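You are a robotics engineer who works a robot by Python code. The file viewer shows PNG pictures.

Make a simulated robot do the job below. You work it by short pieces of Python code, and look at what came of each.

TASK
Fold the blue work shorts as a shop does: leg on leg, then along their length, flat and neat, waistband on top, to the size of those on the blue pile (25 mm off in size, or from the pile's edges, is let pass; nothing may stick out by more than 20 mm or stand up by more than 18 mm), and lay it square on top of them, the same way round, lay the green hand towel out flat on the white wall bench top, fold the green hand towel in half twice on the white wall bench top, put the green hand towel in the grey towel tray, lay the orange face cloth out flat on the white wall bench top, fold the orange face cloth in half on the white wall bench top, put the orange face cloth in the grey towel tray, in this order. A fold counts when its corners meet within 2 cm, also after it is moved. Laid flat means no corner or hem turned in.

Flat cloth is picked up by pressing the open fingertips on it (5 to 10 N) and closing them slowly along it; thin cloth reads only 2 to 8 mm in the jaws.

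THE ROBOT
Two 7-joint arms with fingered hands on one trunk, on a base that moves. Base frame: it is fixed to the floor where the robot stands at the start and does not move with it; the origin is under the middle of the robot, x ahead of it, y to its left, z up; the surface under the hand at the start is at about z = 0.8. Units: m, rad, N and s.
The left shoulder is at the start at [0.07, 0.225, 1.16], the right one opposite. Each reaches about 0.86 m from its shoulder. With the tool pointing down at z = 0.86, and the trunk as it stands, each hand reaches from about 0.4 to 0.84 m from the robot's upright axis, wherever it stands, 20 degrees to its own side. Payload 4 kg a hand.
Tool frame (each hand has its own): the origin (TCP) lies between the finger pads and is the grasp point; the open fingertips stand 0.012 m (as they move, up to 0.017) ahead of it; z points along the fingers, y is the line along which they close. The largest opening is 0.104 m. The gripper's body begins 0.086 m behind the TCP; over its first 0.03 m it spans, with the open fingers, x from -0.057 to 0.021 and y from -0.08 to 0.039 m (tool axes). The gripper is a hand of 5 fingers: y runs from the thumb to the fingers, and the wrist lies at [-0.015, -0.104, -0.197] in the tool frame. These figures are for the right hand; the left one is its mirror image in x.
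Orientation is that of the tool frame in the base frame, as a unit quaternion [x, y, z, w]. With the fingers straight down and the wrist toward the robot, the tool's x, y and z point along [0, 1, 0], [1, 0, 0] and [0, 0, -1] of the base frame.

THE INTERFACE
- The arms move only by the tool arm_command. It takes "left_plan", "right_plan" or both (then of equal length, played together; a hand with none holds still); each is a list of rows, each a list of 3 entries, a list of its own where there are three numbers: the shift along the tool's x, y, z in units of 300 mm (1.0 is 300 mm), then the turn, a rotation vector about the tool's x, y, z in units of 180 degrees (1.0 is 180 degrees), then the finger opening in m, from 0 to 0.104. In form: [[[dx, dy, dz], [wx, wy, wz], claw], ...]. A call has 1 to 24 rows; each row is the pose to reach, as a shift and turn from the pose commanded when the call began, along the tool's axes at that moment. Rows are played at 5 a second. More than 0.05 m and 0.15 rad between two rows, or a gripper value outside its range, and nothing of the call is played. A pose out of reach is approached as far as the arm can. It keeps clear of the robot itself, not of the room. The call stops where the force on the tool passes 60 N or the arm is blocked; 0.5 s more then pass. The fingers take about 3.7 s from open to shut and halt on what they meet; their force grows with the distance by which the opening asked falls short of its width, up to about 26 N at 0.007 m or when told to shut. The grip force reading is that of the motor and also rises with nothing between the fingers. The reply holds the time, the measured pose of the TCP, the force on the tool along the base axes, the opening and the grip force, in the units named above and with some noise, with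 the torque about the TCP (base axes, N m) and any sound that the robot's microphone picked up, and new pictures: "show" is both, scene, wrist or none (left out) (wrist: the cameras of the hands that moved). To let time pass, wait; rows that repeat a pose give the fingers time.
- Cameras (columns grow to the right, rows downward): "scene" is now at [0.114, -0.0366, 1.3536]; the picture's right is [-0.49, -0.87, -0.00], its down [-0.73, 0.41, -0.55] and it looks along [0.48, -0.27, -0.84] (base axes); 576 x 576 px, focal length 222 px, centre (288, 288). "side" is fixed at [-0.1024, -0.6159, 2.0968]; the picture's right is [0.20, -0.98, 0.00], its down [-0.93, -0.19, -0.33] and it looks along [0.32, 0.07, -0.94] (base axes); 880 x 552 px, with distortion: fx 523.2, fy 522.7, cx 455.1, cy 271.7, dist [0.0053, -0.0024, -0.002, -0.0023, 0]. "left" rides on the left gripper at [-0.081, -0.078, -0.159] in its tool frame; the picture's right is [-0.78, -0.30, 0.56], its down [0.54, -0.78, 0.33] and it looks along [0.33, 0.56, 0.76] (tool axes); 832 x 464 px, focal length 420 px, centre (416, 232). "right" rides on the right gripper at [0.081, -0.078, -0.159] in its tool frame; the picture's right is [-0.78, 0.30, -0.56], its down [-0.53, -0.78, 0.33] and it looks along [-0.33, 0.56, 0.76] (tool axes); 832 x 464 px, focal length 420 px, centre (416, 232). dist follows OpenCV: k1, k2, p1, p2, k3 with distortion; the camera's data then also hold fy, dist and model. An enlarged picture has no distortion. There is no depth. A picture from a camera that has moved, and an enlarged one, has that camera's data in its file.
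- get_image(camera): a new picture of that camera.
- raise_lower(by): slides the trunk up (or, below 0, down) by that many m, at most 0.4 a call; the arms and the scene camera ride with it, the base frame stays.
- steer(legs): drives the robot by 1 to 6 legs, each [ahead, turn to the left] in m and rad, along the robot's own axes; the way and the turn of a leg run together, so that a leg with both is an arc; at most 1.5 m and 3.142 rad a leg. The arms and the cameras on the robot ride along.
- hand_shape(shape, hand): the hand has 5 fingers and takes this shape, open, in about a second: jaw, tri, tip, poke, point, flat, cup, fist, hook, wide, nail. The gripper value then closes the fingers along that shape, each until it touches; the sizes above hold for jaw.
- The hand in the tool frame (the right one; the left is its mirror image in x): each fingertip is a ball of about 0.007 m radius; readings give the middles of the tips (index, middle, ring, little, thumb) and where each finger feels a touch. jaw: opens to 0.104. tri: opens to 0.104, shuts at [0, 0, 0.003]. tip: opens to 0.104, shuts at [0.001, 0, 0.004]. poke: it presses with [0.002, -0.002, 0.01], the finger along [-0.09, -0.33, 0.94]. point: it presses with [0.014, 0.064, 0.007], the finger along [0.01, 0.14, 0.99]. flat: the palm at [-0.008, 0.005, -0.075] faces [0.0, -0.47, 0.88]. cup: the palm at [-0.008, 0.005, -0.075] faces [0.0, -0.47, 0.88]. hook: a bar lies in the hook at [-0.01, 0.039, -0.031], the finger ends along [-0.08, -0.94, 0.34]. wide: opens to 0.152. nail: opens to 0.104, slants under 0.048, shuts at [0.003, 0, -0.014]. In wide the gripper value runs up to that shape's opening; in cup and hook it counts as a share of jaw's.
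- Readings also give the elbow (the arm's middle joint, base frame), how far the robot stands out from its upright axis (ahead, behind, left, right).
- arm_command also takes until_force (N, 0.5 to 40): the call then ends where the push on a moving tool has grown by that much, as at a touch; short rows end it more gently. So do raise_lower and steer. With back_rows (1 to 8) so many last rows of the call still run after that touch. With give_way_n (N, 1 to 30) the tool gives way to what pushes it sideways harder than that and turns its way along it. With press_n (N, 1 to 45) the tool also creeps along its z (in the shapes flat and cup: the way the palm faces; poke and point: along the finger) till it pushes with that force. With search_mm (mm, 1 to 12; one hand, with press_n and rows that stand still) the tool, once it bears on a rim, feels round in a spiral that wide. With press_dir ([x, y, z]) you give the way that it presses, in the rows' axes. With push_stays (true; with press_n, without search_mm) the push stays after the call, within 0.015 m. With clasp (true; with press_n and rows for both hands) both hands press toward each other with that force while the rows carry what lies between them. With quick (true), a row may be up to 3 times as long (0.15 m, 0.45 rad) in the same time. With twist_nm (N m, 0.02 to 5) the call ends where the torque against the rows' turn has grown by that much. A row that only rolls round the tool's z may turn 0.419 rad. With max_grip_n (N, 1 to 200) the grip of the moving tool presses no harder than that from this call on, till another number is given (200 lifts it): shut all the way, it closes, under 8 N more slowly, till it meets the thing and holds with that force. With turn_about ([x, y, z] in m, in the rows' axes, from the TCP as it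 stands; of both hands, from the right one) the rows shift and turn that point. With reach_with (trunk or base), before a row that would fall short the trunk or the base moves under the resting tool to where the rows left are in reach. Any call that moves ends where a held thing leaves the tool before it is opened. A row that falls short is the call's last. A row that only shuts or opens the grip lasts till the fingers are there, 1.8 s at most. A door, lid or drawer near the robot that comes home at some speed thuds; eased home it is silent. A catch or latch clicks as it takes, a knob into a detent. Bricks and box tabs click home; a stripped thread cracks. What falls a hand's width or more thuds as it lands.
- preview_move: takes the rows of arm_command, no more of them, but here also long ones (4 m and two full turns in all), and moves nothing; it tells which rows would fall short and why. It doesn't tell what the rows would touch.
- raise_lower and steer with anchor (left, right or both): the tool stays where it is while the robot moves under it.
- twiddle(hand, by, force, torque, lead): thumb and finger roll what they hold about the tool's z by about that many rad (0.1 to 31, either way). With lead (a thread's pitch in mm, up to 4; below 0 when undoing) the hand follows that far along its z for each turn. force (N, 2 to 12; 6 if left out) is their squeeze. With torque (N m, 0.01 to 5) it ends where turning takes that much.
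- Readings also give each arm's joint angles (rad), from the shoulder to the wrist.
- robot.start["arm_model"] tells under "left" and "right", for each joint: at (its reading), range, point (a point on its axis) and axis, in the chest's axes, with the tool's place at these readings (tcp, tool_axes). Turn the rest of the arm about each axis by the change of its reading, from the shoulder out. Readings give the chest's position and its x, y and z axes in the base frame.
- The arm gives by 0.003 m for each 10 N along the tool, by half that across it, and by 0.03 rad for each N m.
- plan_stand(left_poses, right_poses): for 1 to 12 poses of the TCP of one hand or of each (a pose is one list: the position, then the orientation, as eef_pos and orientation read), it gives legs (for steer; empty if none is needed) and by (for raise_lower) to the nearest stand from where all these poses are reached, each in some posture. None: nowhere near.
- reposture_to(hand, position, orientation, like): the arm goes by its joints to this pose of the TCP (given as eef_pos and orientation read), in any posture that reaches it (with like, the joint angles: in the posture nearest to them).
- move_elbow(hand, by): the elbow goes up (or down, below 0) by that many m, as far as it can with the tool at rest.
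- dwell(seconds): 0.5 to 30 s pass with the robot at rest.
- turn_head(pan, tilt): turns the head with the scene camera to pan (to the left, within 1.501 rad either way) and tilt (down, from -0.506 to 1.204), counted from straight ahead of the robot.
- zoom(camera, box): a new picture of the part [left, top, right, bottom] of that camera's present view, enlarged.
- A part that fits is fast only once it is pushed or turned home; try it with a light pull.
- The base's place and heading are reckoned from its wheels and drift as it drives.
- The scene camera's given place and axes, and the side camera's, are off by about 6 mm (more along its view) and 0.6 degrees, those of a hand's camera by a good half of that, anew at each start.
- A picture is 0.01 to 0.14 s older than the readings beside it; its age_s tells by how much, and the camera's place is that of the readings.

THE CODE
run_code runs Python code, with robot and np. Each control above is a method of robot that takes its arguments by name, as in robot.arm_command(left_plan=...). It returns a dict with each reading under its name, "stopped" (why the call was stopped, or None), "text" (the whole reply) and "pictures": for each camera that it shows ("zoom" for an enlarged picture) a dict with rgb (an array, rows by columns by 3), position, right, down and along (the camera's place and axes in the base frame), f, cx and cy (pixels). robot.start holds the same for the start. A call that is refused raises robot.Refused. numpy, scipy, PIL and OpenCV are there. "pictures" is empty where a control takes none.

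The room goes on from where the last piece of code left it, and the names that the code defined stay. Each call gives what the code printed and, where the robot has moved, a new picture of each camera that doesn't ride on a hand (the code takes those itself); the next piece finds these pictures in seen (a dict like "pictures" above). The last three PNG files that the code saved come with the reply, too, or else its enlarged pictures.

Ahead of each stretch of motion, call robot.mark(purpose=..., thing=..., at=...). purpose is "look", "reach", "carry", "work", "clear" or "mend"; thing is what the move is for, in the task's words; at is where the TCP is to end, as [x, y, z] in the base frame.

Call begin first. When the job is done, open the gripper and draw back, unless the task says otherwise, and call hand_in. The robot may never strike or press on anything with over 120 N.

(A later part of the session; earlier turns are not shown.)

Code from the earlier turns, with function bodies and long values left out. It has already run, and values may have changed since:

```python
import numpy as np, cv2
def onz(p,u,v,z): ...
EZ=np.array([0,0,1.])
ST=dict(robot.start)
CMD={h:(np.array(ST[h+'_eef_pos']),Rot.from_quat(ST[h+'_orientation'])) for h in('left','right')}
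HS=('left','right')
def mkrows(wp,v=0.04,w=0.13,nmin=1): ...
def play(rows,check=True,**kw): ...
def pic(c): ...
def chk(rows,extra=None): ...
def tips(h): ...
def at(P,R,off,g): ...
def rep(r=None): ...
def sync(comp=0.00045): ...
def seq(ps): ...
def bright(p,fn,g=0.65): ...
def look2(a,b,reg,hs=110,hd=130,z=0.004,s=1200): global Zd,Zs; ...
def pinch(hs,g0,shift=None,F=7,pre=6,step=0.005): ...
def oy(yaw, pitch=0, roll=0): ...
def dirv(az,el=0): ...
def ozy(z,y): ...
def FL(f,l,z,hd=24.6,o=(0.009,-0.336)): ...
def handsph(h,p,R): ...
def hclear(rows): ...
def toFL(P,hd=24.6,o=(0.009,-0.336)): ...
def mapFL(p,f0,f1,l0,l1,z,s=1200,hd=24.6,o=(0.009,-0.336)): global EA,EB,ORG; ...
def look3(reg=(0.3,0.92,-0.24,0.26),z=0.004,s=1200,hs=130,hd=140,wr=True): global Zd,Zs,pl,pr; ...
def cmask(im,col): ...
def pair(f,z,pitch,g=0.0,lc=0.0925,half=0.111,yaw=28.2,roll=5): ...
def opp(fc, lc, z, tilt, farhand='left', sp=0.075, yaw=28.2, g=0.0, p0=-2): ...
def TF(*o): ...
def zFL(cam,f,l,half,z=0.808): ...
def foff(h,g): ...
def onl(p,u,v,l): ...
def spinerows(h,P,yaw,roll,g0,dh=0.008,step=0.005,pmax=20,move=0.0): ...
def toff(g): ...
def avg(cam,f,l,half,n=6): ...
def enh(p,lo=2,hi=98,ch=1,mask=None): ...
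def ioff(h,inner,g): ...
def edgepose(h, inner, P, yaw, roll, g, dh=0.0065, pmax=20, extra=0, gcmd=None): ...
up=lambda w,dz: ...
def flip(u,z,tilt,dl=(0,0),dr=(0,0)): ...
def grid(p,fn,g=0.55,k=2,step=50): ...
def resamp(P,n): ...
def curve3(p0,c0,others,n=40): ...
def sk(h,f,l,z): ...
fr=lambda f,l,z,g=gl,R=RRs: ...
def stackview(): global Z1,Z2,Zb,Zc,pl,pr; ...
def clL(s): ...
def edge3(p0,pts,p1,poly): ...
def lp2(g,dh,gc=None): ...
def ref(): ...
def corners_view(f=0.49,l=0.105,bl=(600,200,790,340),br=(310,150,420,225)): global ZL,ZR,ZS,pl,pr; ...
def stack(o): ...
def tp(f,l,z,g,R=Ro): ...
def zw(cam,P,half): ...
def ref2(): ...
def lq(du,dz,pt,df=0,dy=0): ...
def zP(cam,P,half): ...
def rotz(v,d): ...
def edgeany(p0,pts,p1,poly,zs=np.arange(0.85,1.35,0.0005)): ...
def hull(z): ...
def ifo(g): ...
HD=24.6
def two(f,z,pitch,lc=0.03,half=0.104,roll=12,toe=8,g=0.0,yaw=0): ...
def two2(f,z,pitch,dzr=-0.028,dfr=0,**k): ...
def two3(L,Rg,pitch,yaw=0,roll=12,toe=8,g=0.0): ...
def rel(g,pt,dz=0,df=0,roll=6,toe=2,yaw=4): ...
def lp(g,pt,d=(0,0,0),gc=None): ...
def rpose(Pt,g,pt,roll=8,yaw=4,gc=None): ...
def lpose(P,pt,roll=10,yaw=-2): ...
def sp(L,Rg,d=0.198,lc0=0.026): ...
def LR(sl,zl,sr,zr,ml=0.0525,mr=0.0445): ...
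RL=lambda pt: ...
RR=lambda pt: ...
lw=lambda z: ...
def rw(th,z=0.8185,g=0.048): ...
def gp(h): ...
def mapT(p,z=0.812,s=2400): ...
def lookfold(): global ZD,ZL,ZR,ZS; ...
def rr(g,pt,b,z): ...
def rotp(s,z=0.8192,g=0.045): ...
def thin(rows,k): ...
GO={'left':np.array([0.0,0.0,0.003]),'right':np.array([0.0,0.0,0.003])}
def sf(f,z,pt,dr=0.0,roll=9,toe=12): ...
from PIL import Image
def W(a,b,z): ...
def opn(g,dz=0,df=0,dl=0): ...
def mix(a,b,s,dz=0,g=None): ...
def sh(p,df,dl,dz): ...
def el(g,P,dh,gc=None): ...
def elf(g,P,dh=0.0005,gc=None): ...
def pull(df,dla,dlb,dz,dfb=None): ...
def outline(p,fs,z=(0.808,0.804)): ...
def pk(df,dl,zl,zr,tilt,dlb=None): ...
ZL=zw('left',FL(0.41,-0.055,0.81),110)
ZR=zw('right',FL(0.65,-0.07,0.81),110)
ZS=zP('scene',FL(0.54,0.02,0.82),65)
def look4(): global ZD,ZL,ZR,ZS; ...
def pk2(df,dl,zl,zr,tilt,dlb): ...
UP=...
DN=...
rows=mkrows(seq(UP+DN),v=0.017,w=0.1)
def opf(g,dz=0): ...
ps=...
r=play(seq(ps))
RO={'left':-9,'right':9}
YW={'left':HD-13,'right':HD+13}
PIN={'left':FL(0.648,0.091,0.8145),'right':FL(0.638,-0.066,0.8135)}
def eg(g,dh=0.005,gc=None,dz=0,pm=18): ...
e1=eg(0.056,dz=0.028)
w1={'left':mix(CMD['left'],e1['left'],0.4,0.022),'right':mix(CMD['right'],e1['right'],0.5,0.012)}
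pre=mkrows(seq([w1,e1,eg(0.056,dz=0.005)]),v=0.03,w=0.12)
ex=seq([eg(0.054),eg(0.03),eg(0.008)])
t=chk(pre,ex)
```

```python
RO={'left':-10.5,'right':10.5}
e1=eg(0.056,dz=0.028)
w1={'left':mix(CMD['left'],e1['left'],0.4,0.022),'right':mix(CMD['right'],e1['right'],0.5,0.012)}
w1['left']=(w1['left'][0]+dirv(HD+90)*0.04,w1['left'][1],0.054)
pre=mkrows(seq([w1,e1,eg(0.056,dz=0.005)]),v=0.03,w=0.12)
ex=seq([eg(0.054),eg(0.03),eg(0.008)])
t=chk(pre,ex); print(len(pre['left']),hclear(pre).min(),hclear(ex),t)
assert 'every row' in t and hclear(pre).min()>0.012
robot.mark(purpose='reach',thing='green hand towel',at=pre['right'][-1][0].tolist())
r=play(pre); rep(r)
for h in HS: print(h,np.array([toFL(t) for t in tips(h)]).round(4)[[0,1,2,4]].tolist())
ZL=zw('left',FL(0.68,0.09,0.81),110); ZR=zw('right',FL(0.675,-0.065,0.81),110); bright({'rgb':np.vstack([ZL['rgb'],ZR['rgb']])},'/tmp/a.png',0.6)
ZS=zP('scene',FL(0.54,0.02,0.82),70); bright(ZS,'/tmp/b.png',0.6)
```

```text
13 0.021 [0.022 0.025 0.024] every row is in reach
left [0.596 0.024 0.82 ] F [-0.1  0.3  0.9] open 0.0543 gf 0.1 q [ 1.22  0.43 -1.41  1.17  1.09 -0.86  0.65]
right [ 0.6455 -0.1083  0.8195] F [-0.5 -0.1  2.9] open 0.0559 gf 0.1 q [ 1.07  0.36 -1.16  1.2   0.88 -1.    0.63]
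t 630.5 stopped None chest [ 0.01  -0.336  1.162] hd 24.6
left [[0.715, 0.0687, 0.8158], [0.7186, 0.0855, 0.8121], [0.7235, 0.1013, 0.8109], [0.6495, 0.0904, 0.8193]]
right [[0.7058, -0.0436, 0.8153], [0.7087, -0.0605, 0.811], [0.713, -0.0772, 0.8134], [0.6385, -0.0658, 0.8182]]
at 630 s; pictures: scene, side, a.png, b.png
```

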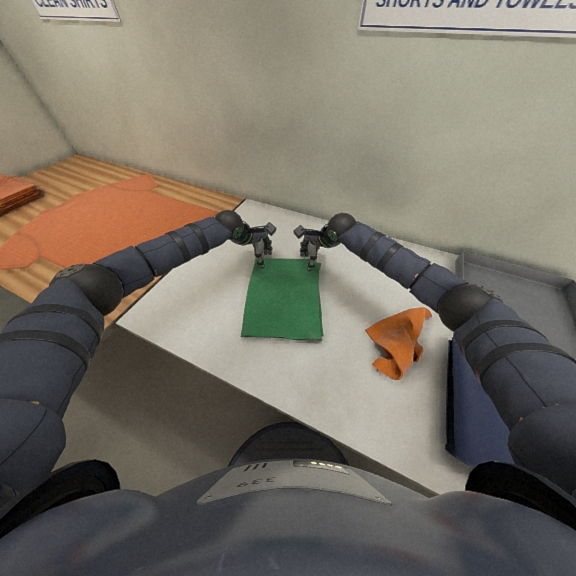

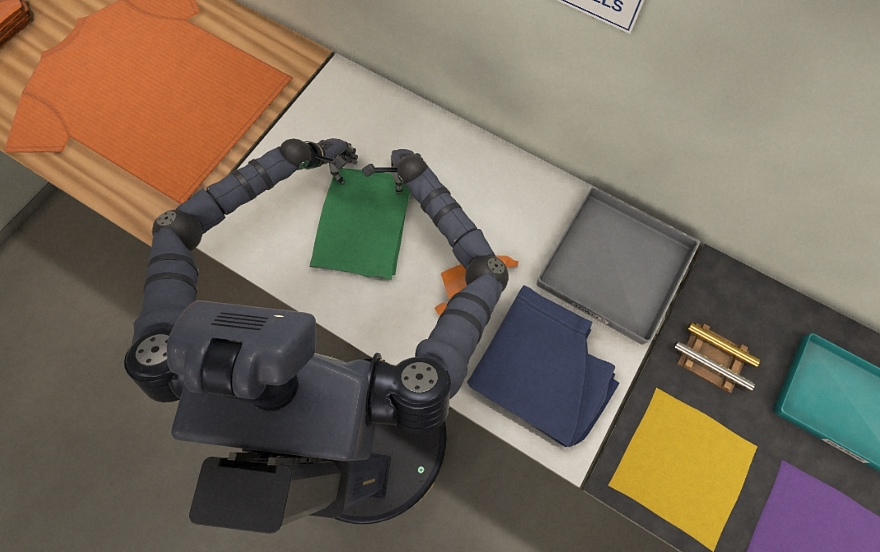

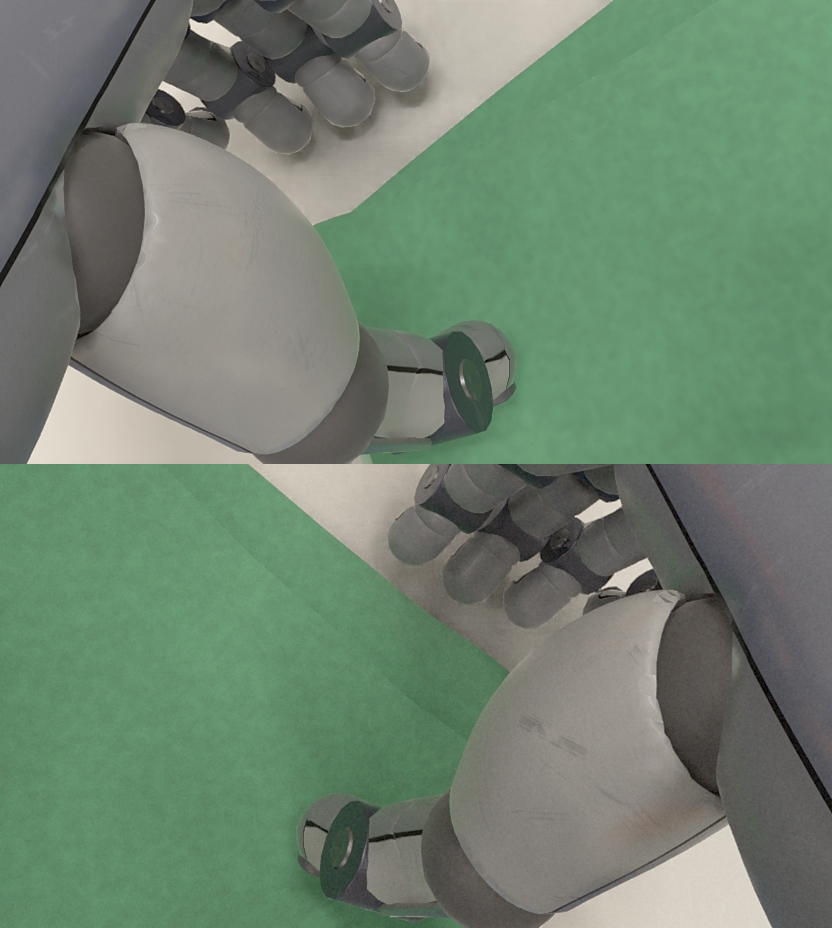

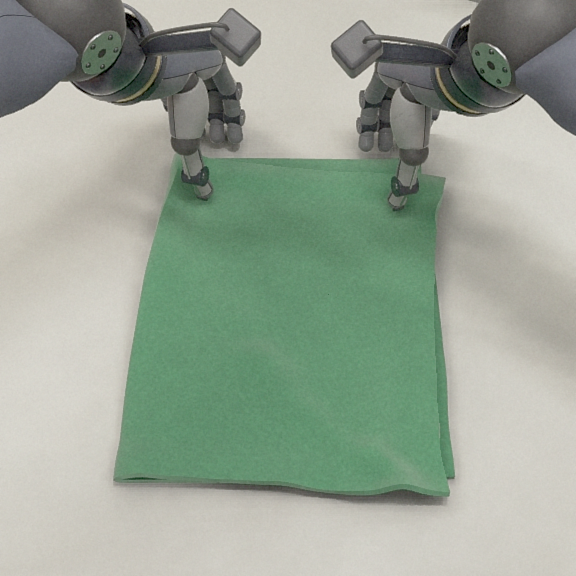

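```python
robot.mark(purpose='work',thing='green hand towel',at=list(map(float,PIN['right'])))
r=play(seq([eg(0.055,0.0032),eg(0.049,0.0036),eg(0.043,0.004),eg(0.037,0.0042),eg(0.031,0.0045),eg(0.025,0.005),eg(0.019,0.005)])); rep(r)
for h in HS: print(h,np.array([toFL(t) for t in tips(h)]).round(4)[[0,1,2,4]].tolist())
ZL=zw('left',FL(0.66,0.09,0.82),90); ZR=zw('right',FL(0.655,-0.065,0.82),90); bright({'rgb':np.vstack([ZL['rgb'],ZR['rgb']])},'/tmp/a.png',0.6)
ZS=zP('scene',FL(0.66,0.01,0.82),42); bright(ZS,'/tmp/b.png',0.6)
```

```text
left [0.577  0.0199 0.816 ] F [ 0.9 -0.3  2.4] open 0.022 gf 19.9 q [ 1.21  0.46 -1.41  1.22  1.1  -0.91  0.66]
right [ 0.63   -0.12    0.8153] F [1.6 0.3 2.3] open 0.0186 gf 5.8 q [ 1.06  0.38 -1.16  1.25  0.9  -1.05  0.65]
t 632.4 stopped None chest [ 0.009 -0.336  1.162] hd 24.6
left [[0.6787, 0.0777, 0.8115], [0.683, 0.0937, 0.8081], [0.687, 0.1098, 0.8089], [0.6452, 0.0911, 0.8148]]
right [[0.6668, -0.0536, 0.8118], [0.6706, -0.0677, 0.8092], [0.6719, -0.0861, 0.8086], [0.6473, -0.0615, 0.8164]]
at 633 s; pictures: scene, side, a.png, b.png
```

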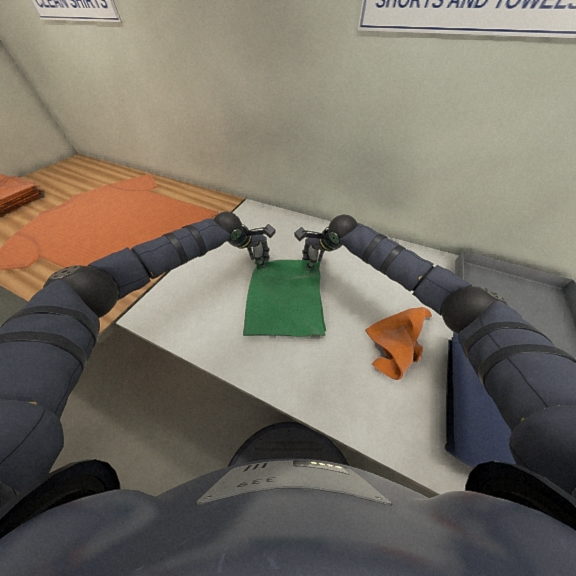

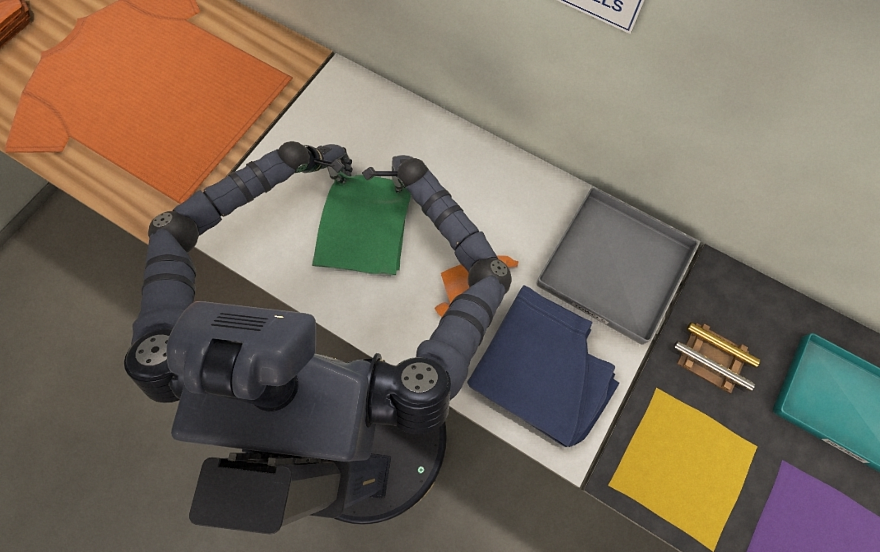

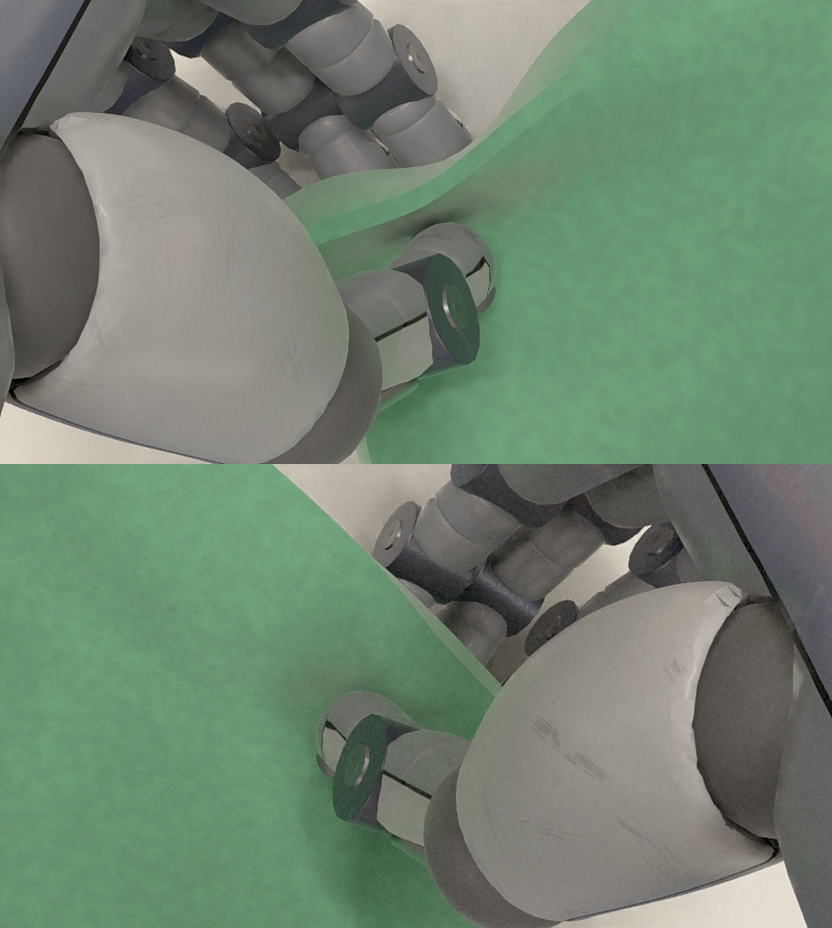

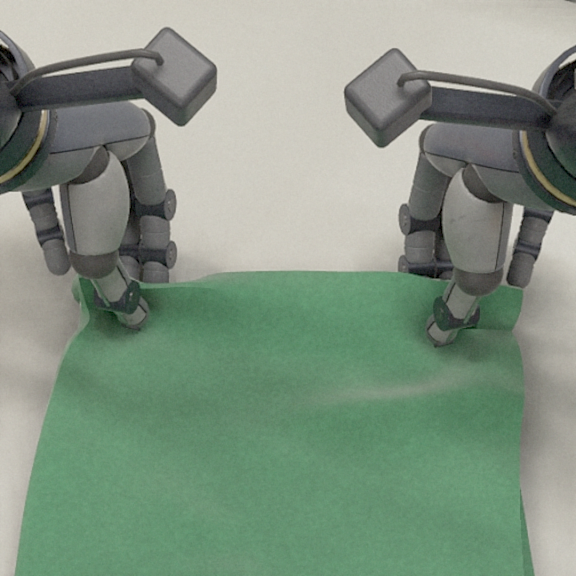

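```python
a=zw('left',FL(0.66,-0.065,0.82),60); b=zw('right',FL(0.665,0.09,0.82),60); bright({'rgb':np.vstack([a['rgb'],b['rgb']])},'/tmp/a.png',0.55)
ZD=zP('side',FL(0.66,0.01,0.82),35); bright(ZD,'/tmp/b.png',0.6)
ZS=zP('scene',FL(0.54,0.02,0.82),70); bright(ZS,'/tmp/c.png',0.6)
```

```text
at 633 s; pictures: a.png, b.png, c.png
```

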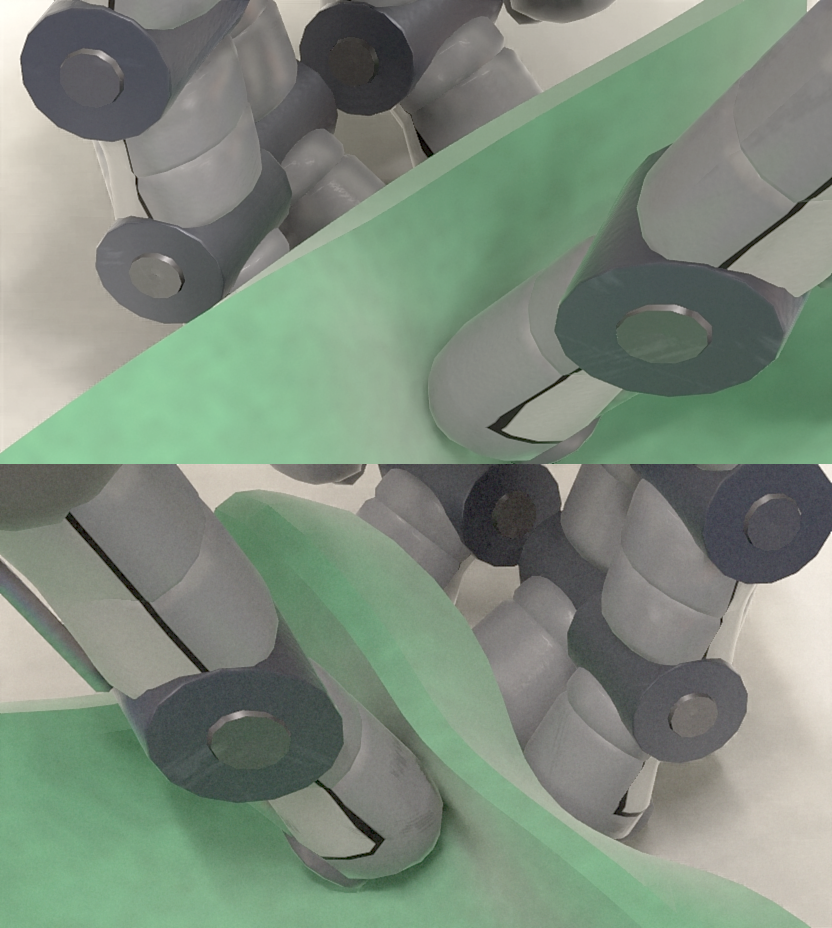

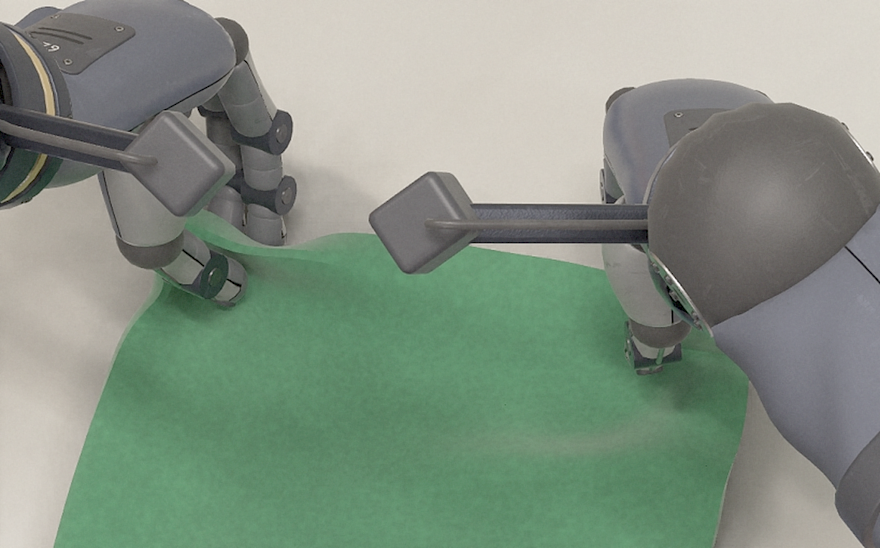

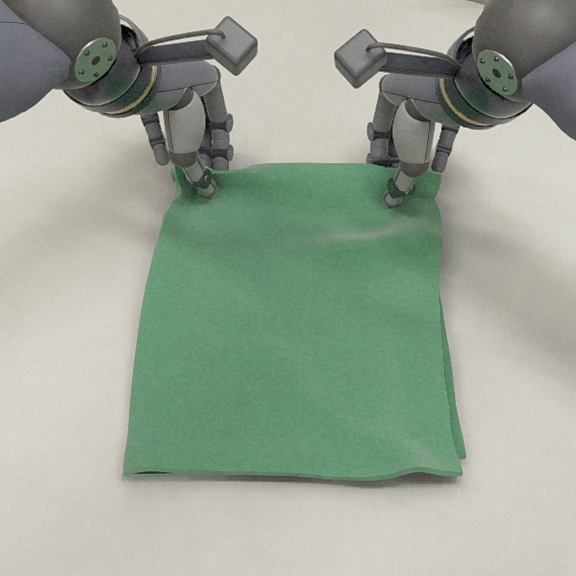

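```python
for h in HS: PIN[h]=PIN[h]+dirv(YW[h])*0.005
r=play(seq([eg(0.013),eg(0.008)]+[eg(0.008,gc=0)]*3)); rep(r)
sync()
for h in HS:
    t=np.array(ST[h+'_fingertips']); GO[h]=t[0]*0.25+t[1]*0.25+t[4]*0.5
gl,gr=toFL(gp('left')),toFL(gp('right')); print(gl,gr)
ps=[two3((gl[0],gl[1],0.83),(gr[0],gr[1],0.83),-10,0,roll=10,toe=13),two3((gl[0]-0.005,gl[1]+0.003,0.87),(gr[0]-0.005,gr[1],0.87),8,0,roll=10,toe=12)]
rows=mkrows(seq(ps),v=0.012,w=0.08); print(hclear(rows).min())
r=play(rows); rep(r)
a=zw('left',gp('right'),80); b=zw('right',gp('left'),80); bright({'rgb':np.vstack([a['rgb'],b['rgb']])},'/tmp/a.png',0.55)
ZS=zP('scene',FL(0.56,0.01,0.83),70); bright(ZS,'/tmp/b.png',0.6)
ZD=zP('side',FL(0.55,0.03,0.81),70); Image.fromarray(mapFL(ZD,0.36,0.76,-0.16,0.20,0.808,2200)).save('/tmp/c.png')
```

```text
left [0.5783 0.0194 0.8166] F [ 1.9 -0.7  1.4] open 0.0053 gf 25.5 q [ 1.22  0.43 -1.41  1.17  1.14 -0.94  0.63]
right [ 0.6306 -0.1203  0.8153] F [0.4 0.8 3.9] open 0.0061 gf 25.9 q [ 1.07  0.36 -1.16  1.21  0.93 -1.08  0.62]
t 635.3 stopped None chest [ 0.009 -0.336  1.162] hd 24.6
[0.66733428 0.08857788 0.81372636] [ 0.65508186 -0.06127575  0.81104384]
0.027
left [0.5714 0.0194 0.8713] F [ 1.3 -2.3  0. ] open 0.0034 gf 26.1 q [ 1.22  0.59 -1.41  1.53  0.78 -0.87  0.95]
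right [ 0.6254 -0.1214  0.8735] F [-1.6  2.6 -0.4] open 0.0049 gf 25.8 q [ 1.03  0.49 -1.13  1.55  0.65 -1.04  0.84]
t 637.0 stopped None chest [ 0.009 -0.336  1.163] hd 24.6
at 637 s; pictures: scene, side, a.png, b.png, c.png
```

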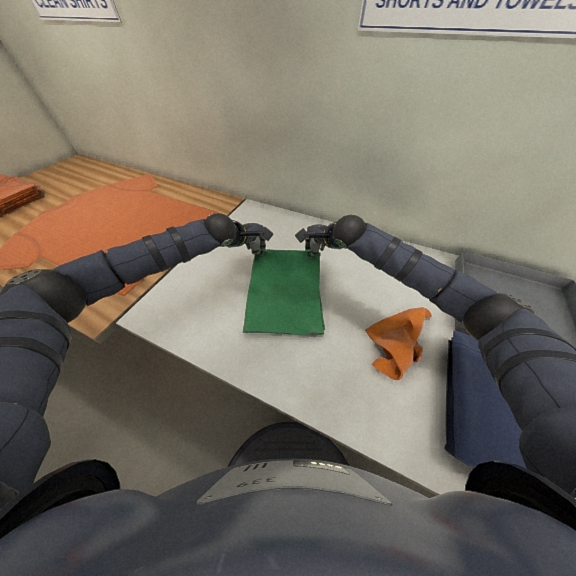

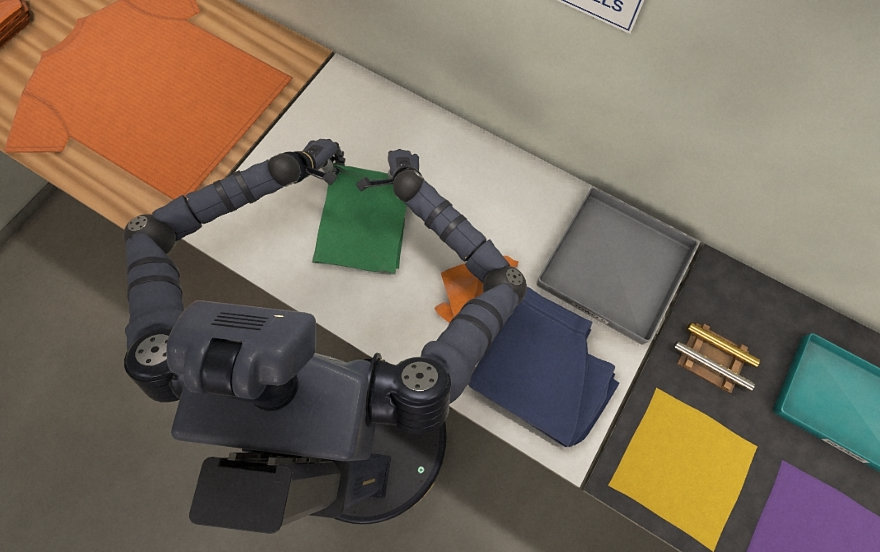

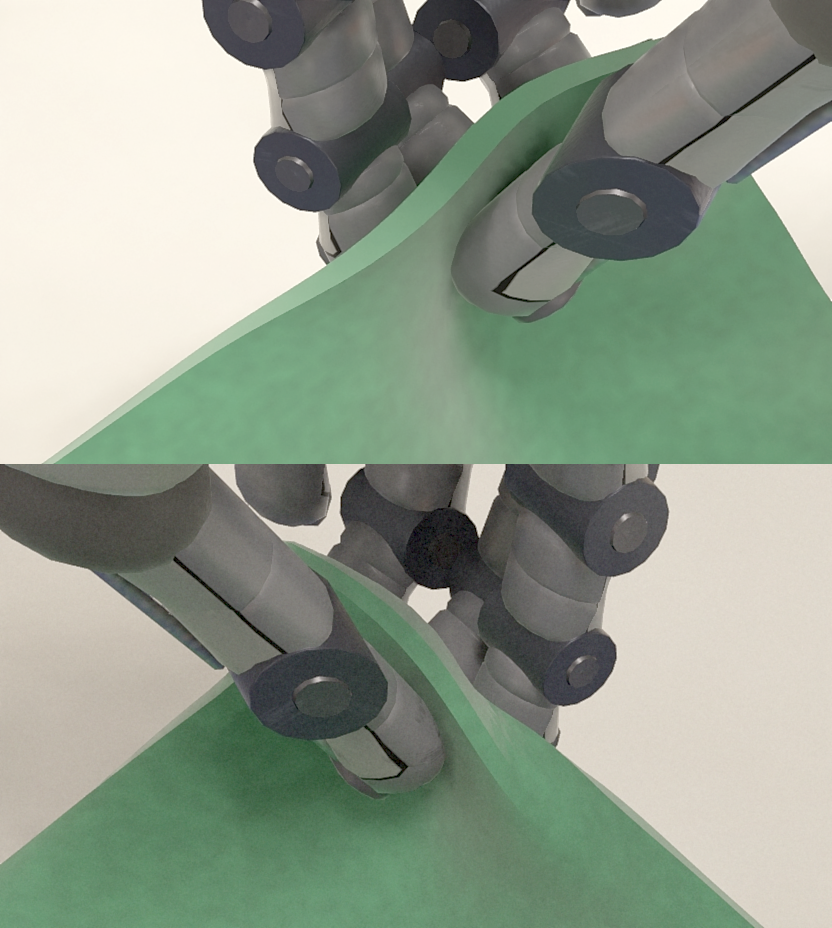

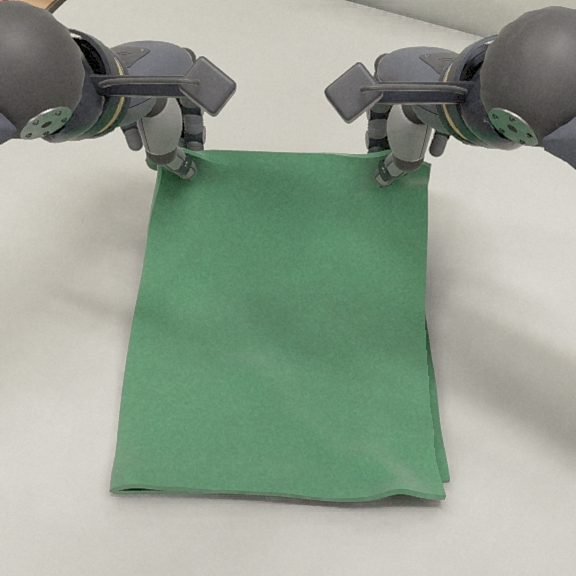

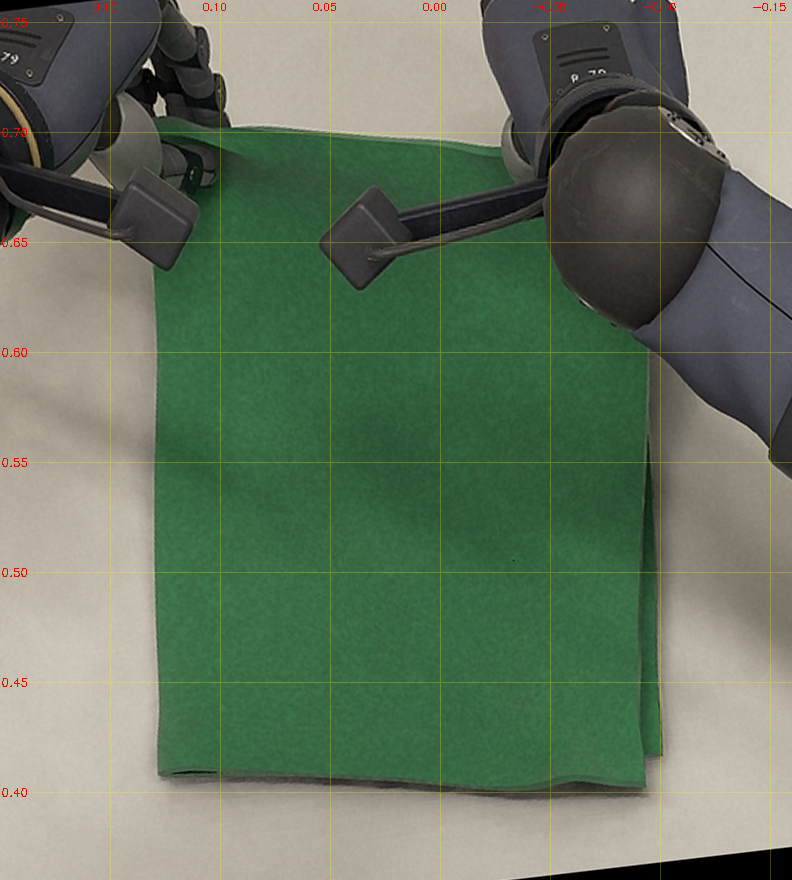

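```python
lL,lR=0.0945,-0.0605
def sf(f,z,pt,dr=0.0,roll=10,toe=12): return two3((f,lL,z),(f-0.012+dr,lR,z),pt,0,roll=roll,toe=toe)
WP=[sf(0.655,0.905,20),sf(0.625,0.932,32),sf(0.595,0.925,40)]
rows=mkrows(seq(WP),v=0.014,w=0.08); t=chk(rows); print(len(rows['left']),hclear(rows).min(),t)
robot.mark(purpose='work',thing='green hand towel',at=WP[-1]['right'][0].tolist())
r=play(rows); rep(r)
ZS=zP('scene',FL(0.54,0.01,0.85),62); bright(ZS,'/tmp/b.png',0.6)
ZD=zP('side',FL(0.55,0.02,0.85),42); bright(ZD,'/tmp/c.png',0.6)
ZL=pic('left'); ZR=pic('right'); bright({'rgb':np.vstack([ZL['rgb'],ZR['rgb']])},'/tmp/a.png',0.6)
```

```text
8 0.03 every row is in reach
left [ 0.5078 -0.0066  0.9259] F [ 0.8 -0.1  0.6] open 0.0004 gf 25.7 q [ 0.92  0.79 -1.32  2.06 -0.19 -0.96  1.39]
right [ 0.5622 -0.1492  0.9287] F [-1.   2.4  1.2] open 0.0042 gf 25.9 q [ 0.76  0.66 -1.14  2.07 -0.19 -1.02  1.19]
t 639.3 stopped None chest [ 0.009 -0.336  1.162] hd 24.6
at 640 s; pictures: scene, side, b.png, c.png, a.png
```

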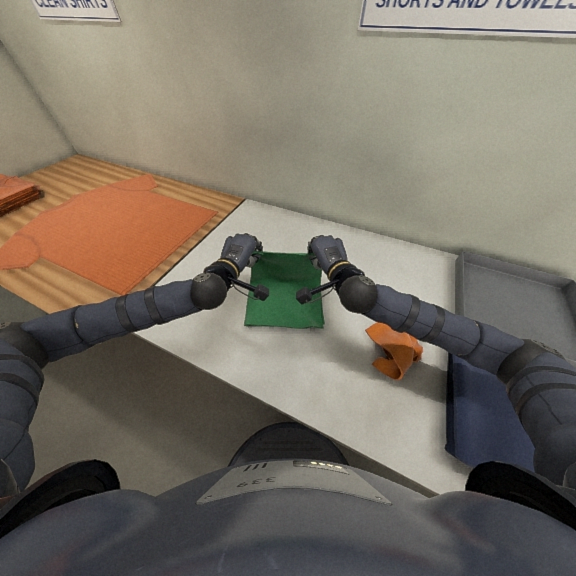

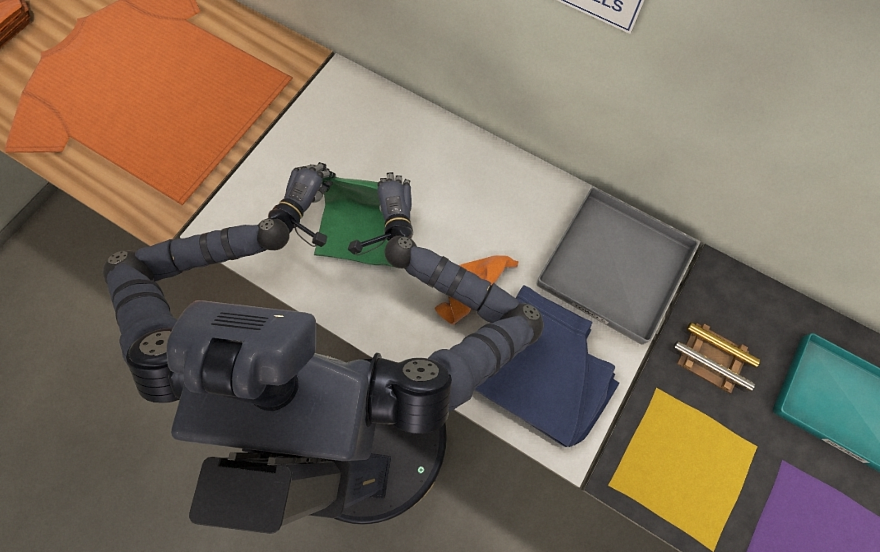

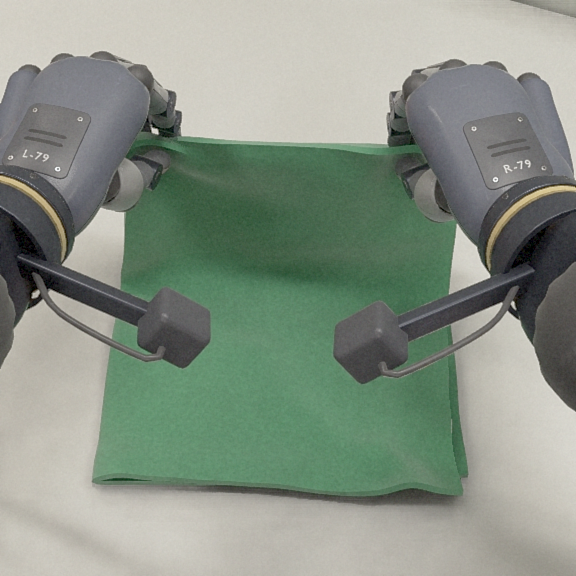

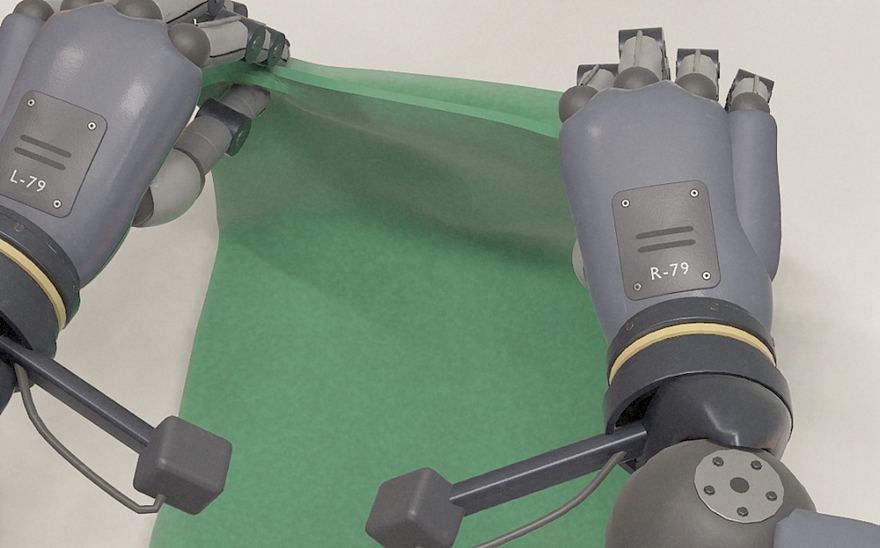

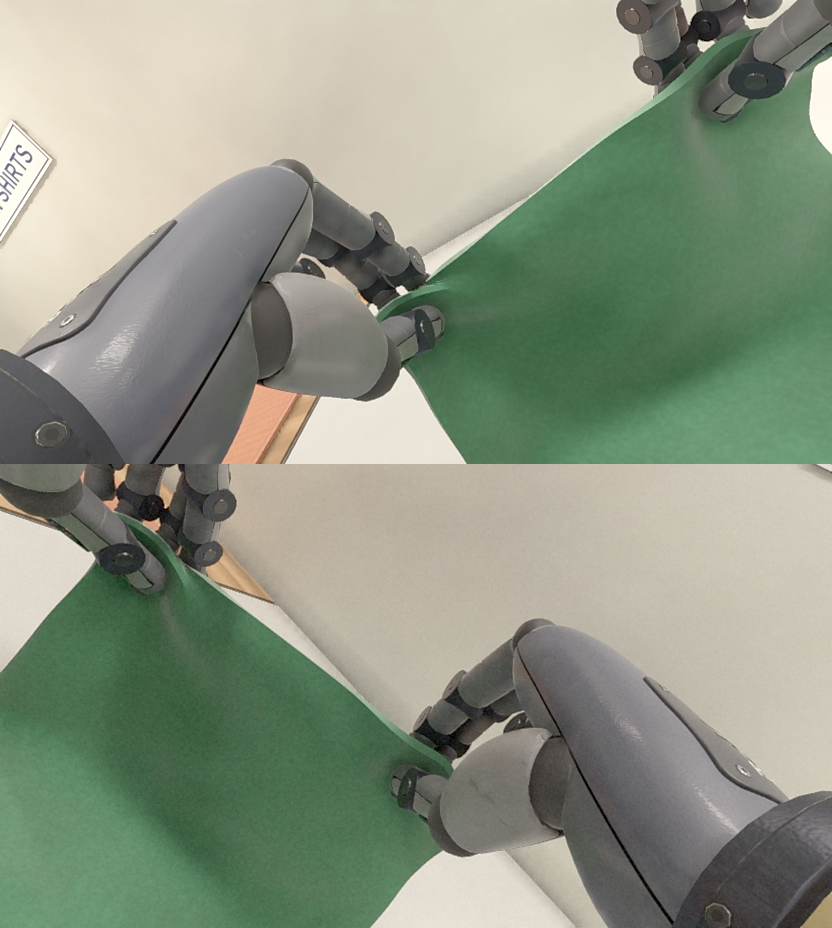

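```python
for nm,uv,z in [('A left',(93,484),0.806),('Ai',(462,491),0.811),('Ao',(468,475),0.804)]: print(nm,toFL(onz(ZS,*uv,z)).round(4))
WP=[sf(0.572,0.912,42,0.004),sf(0.545,0.897,41,0.006),sf(0.515,0.880,40,0.008)]
rows=mkrows(seq(WP),v=0.013,w=0.08); t=chk(rows); print(len(rows['left']),hclear(rows).min(),t)
r=play(rows); rep(r)
ZS=zP('scene',FL(0.51,0.01,0.84),56); bright(ZS,'/tmp/b.png',0.6)
ZD=zP('side',FL(0.52,0.02,0.84),42); bright(ZD,'/tmp/c.png',0.6)
ZL=pic('left'); ZR=pic('right'); bright({'rgb':np.vstack([ZL['rgb'],ZR['rgb']])},'/tmp/a.png',0.6)
```

```text
A left [0.427  0.1282 0.806 ]
Ai [ 0.4203 -0.0923  0.811 ]
Ao [ 0.4348 -0.0981  0.804 ]
8 0.031 every row is in reach
left [ 0.4357 -0.0395  0.88  ] F [ 0.7 -0.4  0.4] open 0.0 gf 26.2 q [ 0.73  0.84 -1.38  2.22 -0.45 -1.06  1.48]
right [ 0.4976 -0.1785  0.8833] F [-1.5  2.   0.9] open 0.0042 gf 25.6 q [ 0.57  0.7  -1.19  2.21 -0.42 -1.09  1.27]
t 641.6 stopped None chest [ 0.01  -0.336  1.162] hd 24.6
at 642 s; pictures: scene, side, b.png, c.png, a.png
```

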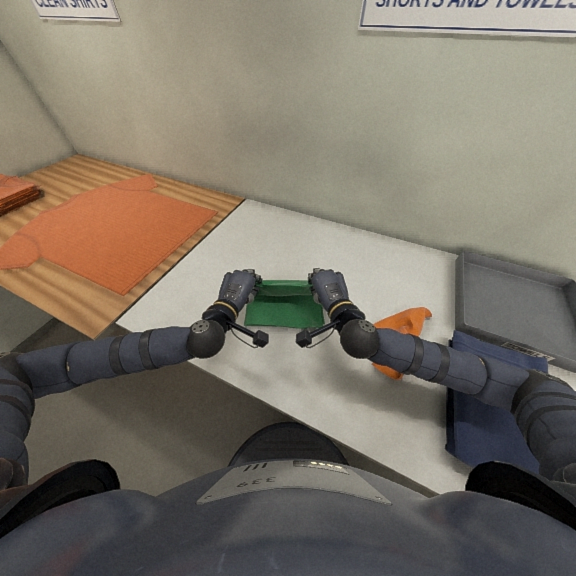

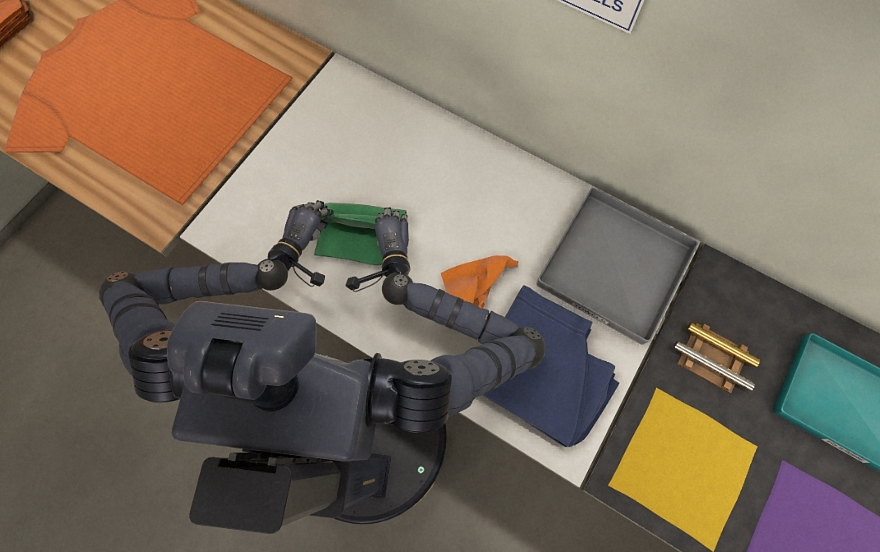

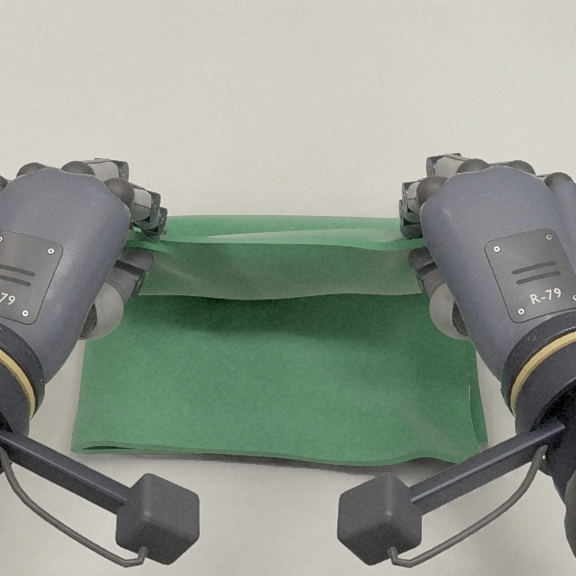

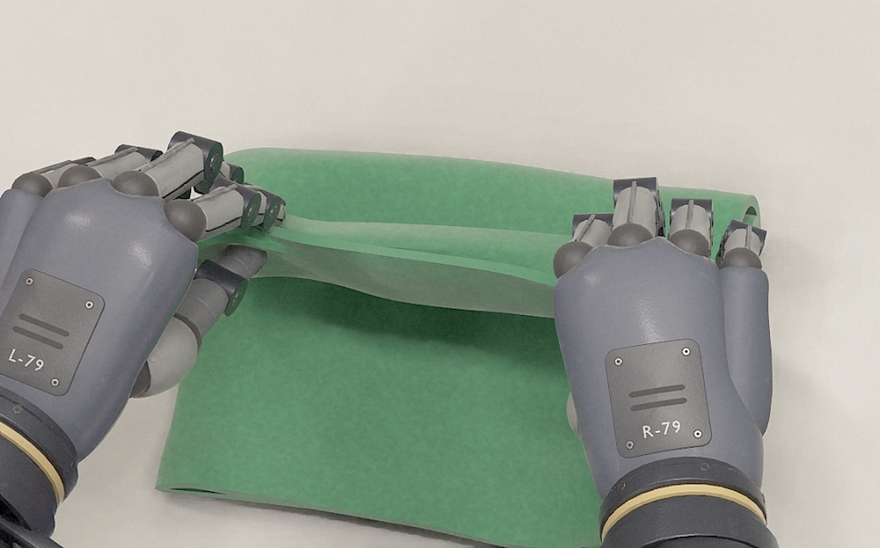

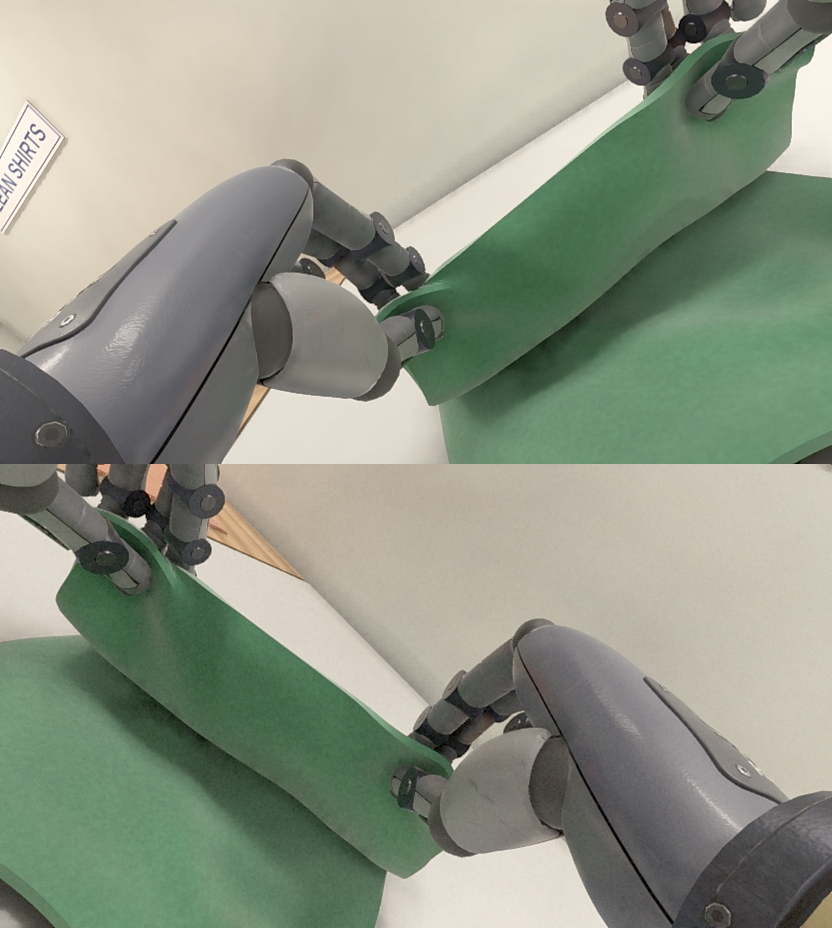

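```python
for nm,uv,z in [('spine L',(262,148),0.822),('spine mid',(500,162),0.822),('spine R',(752,196),0.822),('A left',(157,487),0.806)]: print(nm,toFL(onz(ZD,*uv,z)).round(4))
for nm,uv,z in [('spine mid',(288,215),0.826),('A left',(71,450),0.806)]: print(nm,toFL(onz(ZS,*uv,z)).round(4))
a=zP('side',FL(0.55,-0.085,0.84),14); bright(a,'/tmp/a.png',0.6)
```

```text
spine L [0.5774 0.1095 0.822 ]
spine mid [0.5827 0.0102 0.822 ]
spine R [ 0.5795 -0.096   0.822 ]
A left [0.4295 0.1273 0.806 ]
spine mid [0.5784 0.0121 0.826 ]
A left [0.4284 0.1288 0.806 ]
at 642 s; pictures: a.png
```

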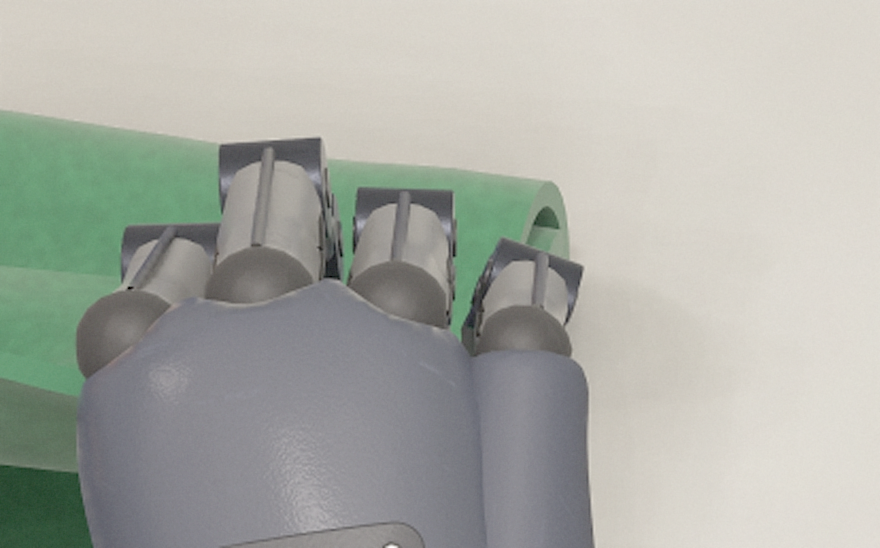

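```python
lL,lR=0.0975,-0.0575
WP=[sf(0.495,0.864,39,0.012),sf(0.478,0.847,38,0.018)]
rows=mkrows(seq(WP),v=0.01,w=0.08); t=chk(rows); print(len(rows['left']),hclear(rows).min(),t)
r=play(rows); rep(r)
ZS=zP('scene',FL(0.50,0.01,0.83),56); bright(ZS,'/tmp/b.png',0.6)
ZD=zP('side',FL(0.51,0.02,0.83),42); bright(ZD,'/tmp/c.png',0.6)
ZL=pic('left'); ZR=pic('right'); bright({'rgb':np.vstack([ZL['rgb'],ZR['rgb']])},'/tmp/a.png',0.6)
```

```text
5 0.031 every row is in reach
left [ 0.4006 -0.0518  0.8474] F [ 2.  -1.   2.5] open 0.0 gf 26.0 q [ 0.64  0.87 -1.43  2.25 -0.56 -1.1   1.53]
right [ 0.4712 -0.1873  0.851 ] F [-1.3  2.5  1.7] open 0.0042 gf 26.1 q [ 0.48  0.7  -1.22  2.21 -0.51 -1.09  1.31]
t 643.2 stopped None chest [ 0.009 -0.336  1.162] hd 24.6
at 643 s; pictures: scene, side, b.png, c.png, a.png
```

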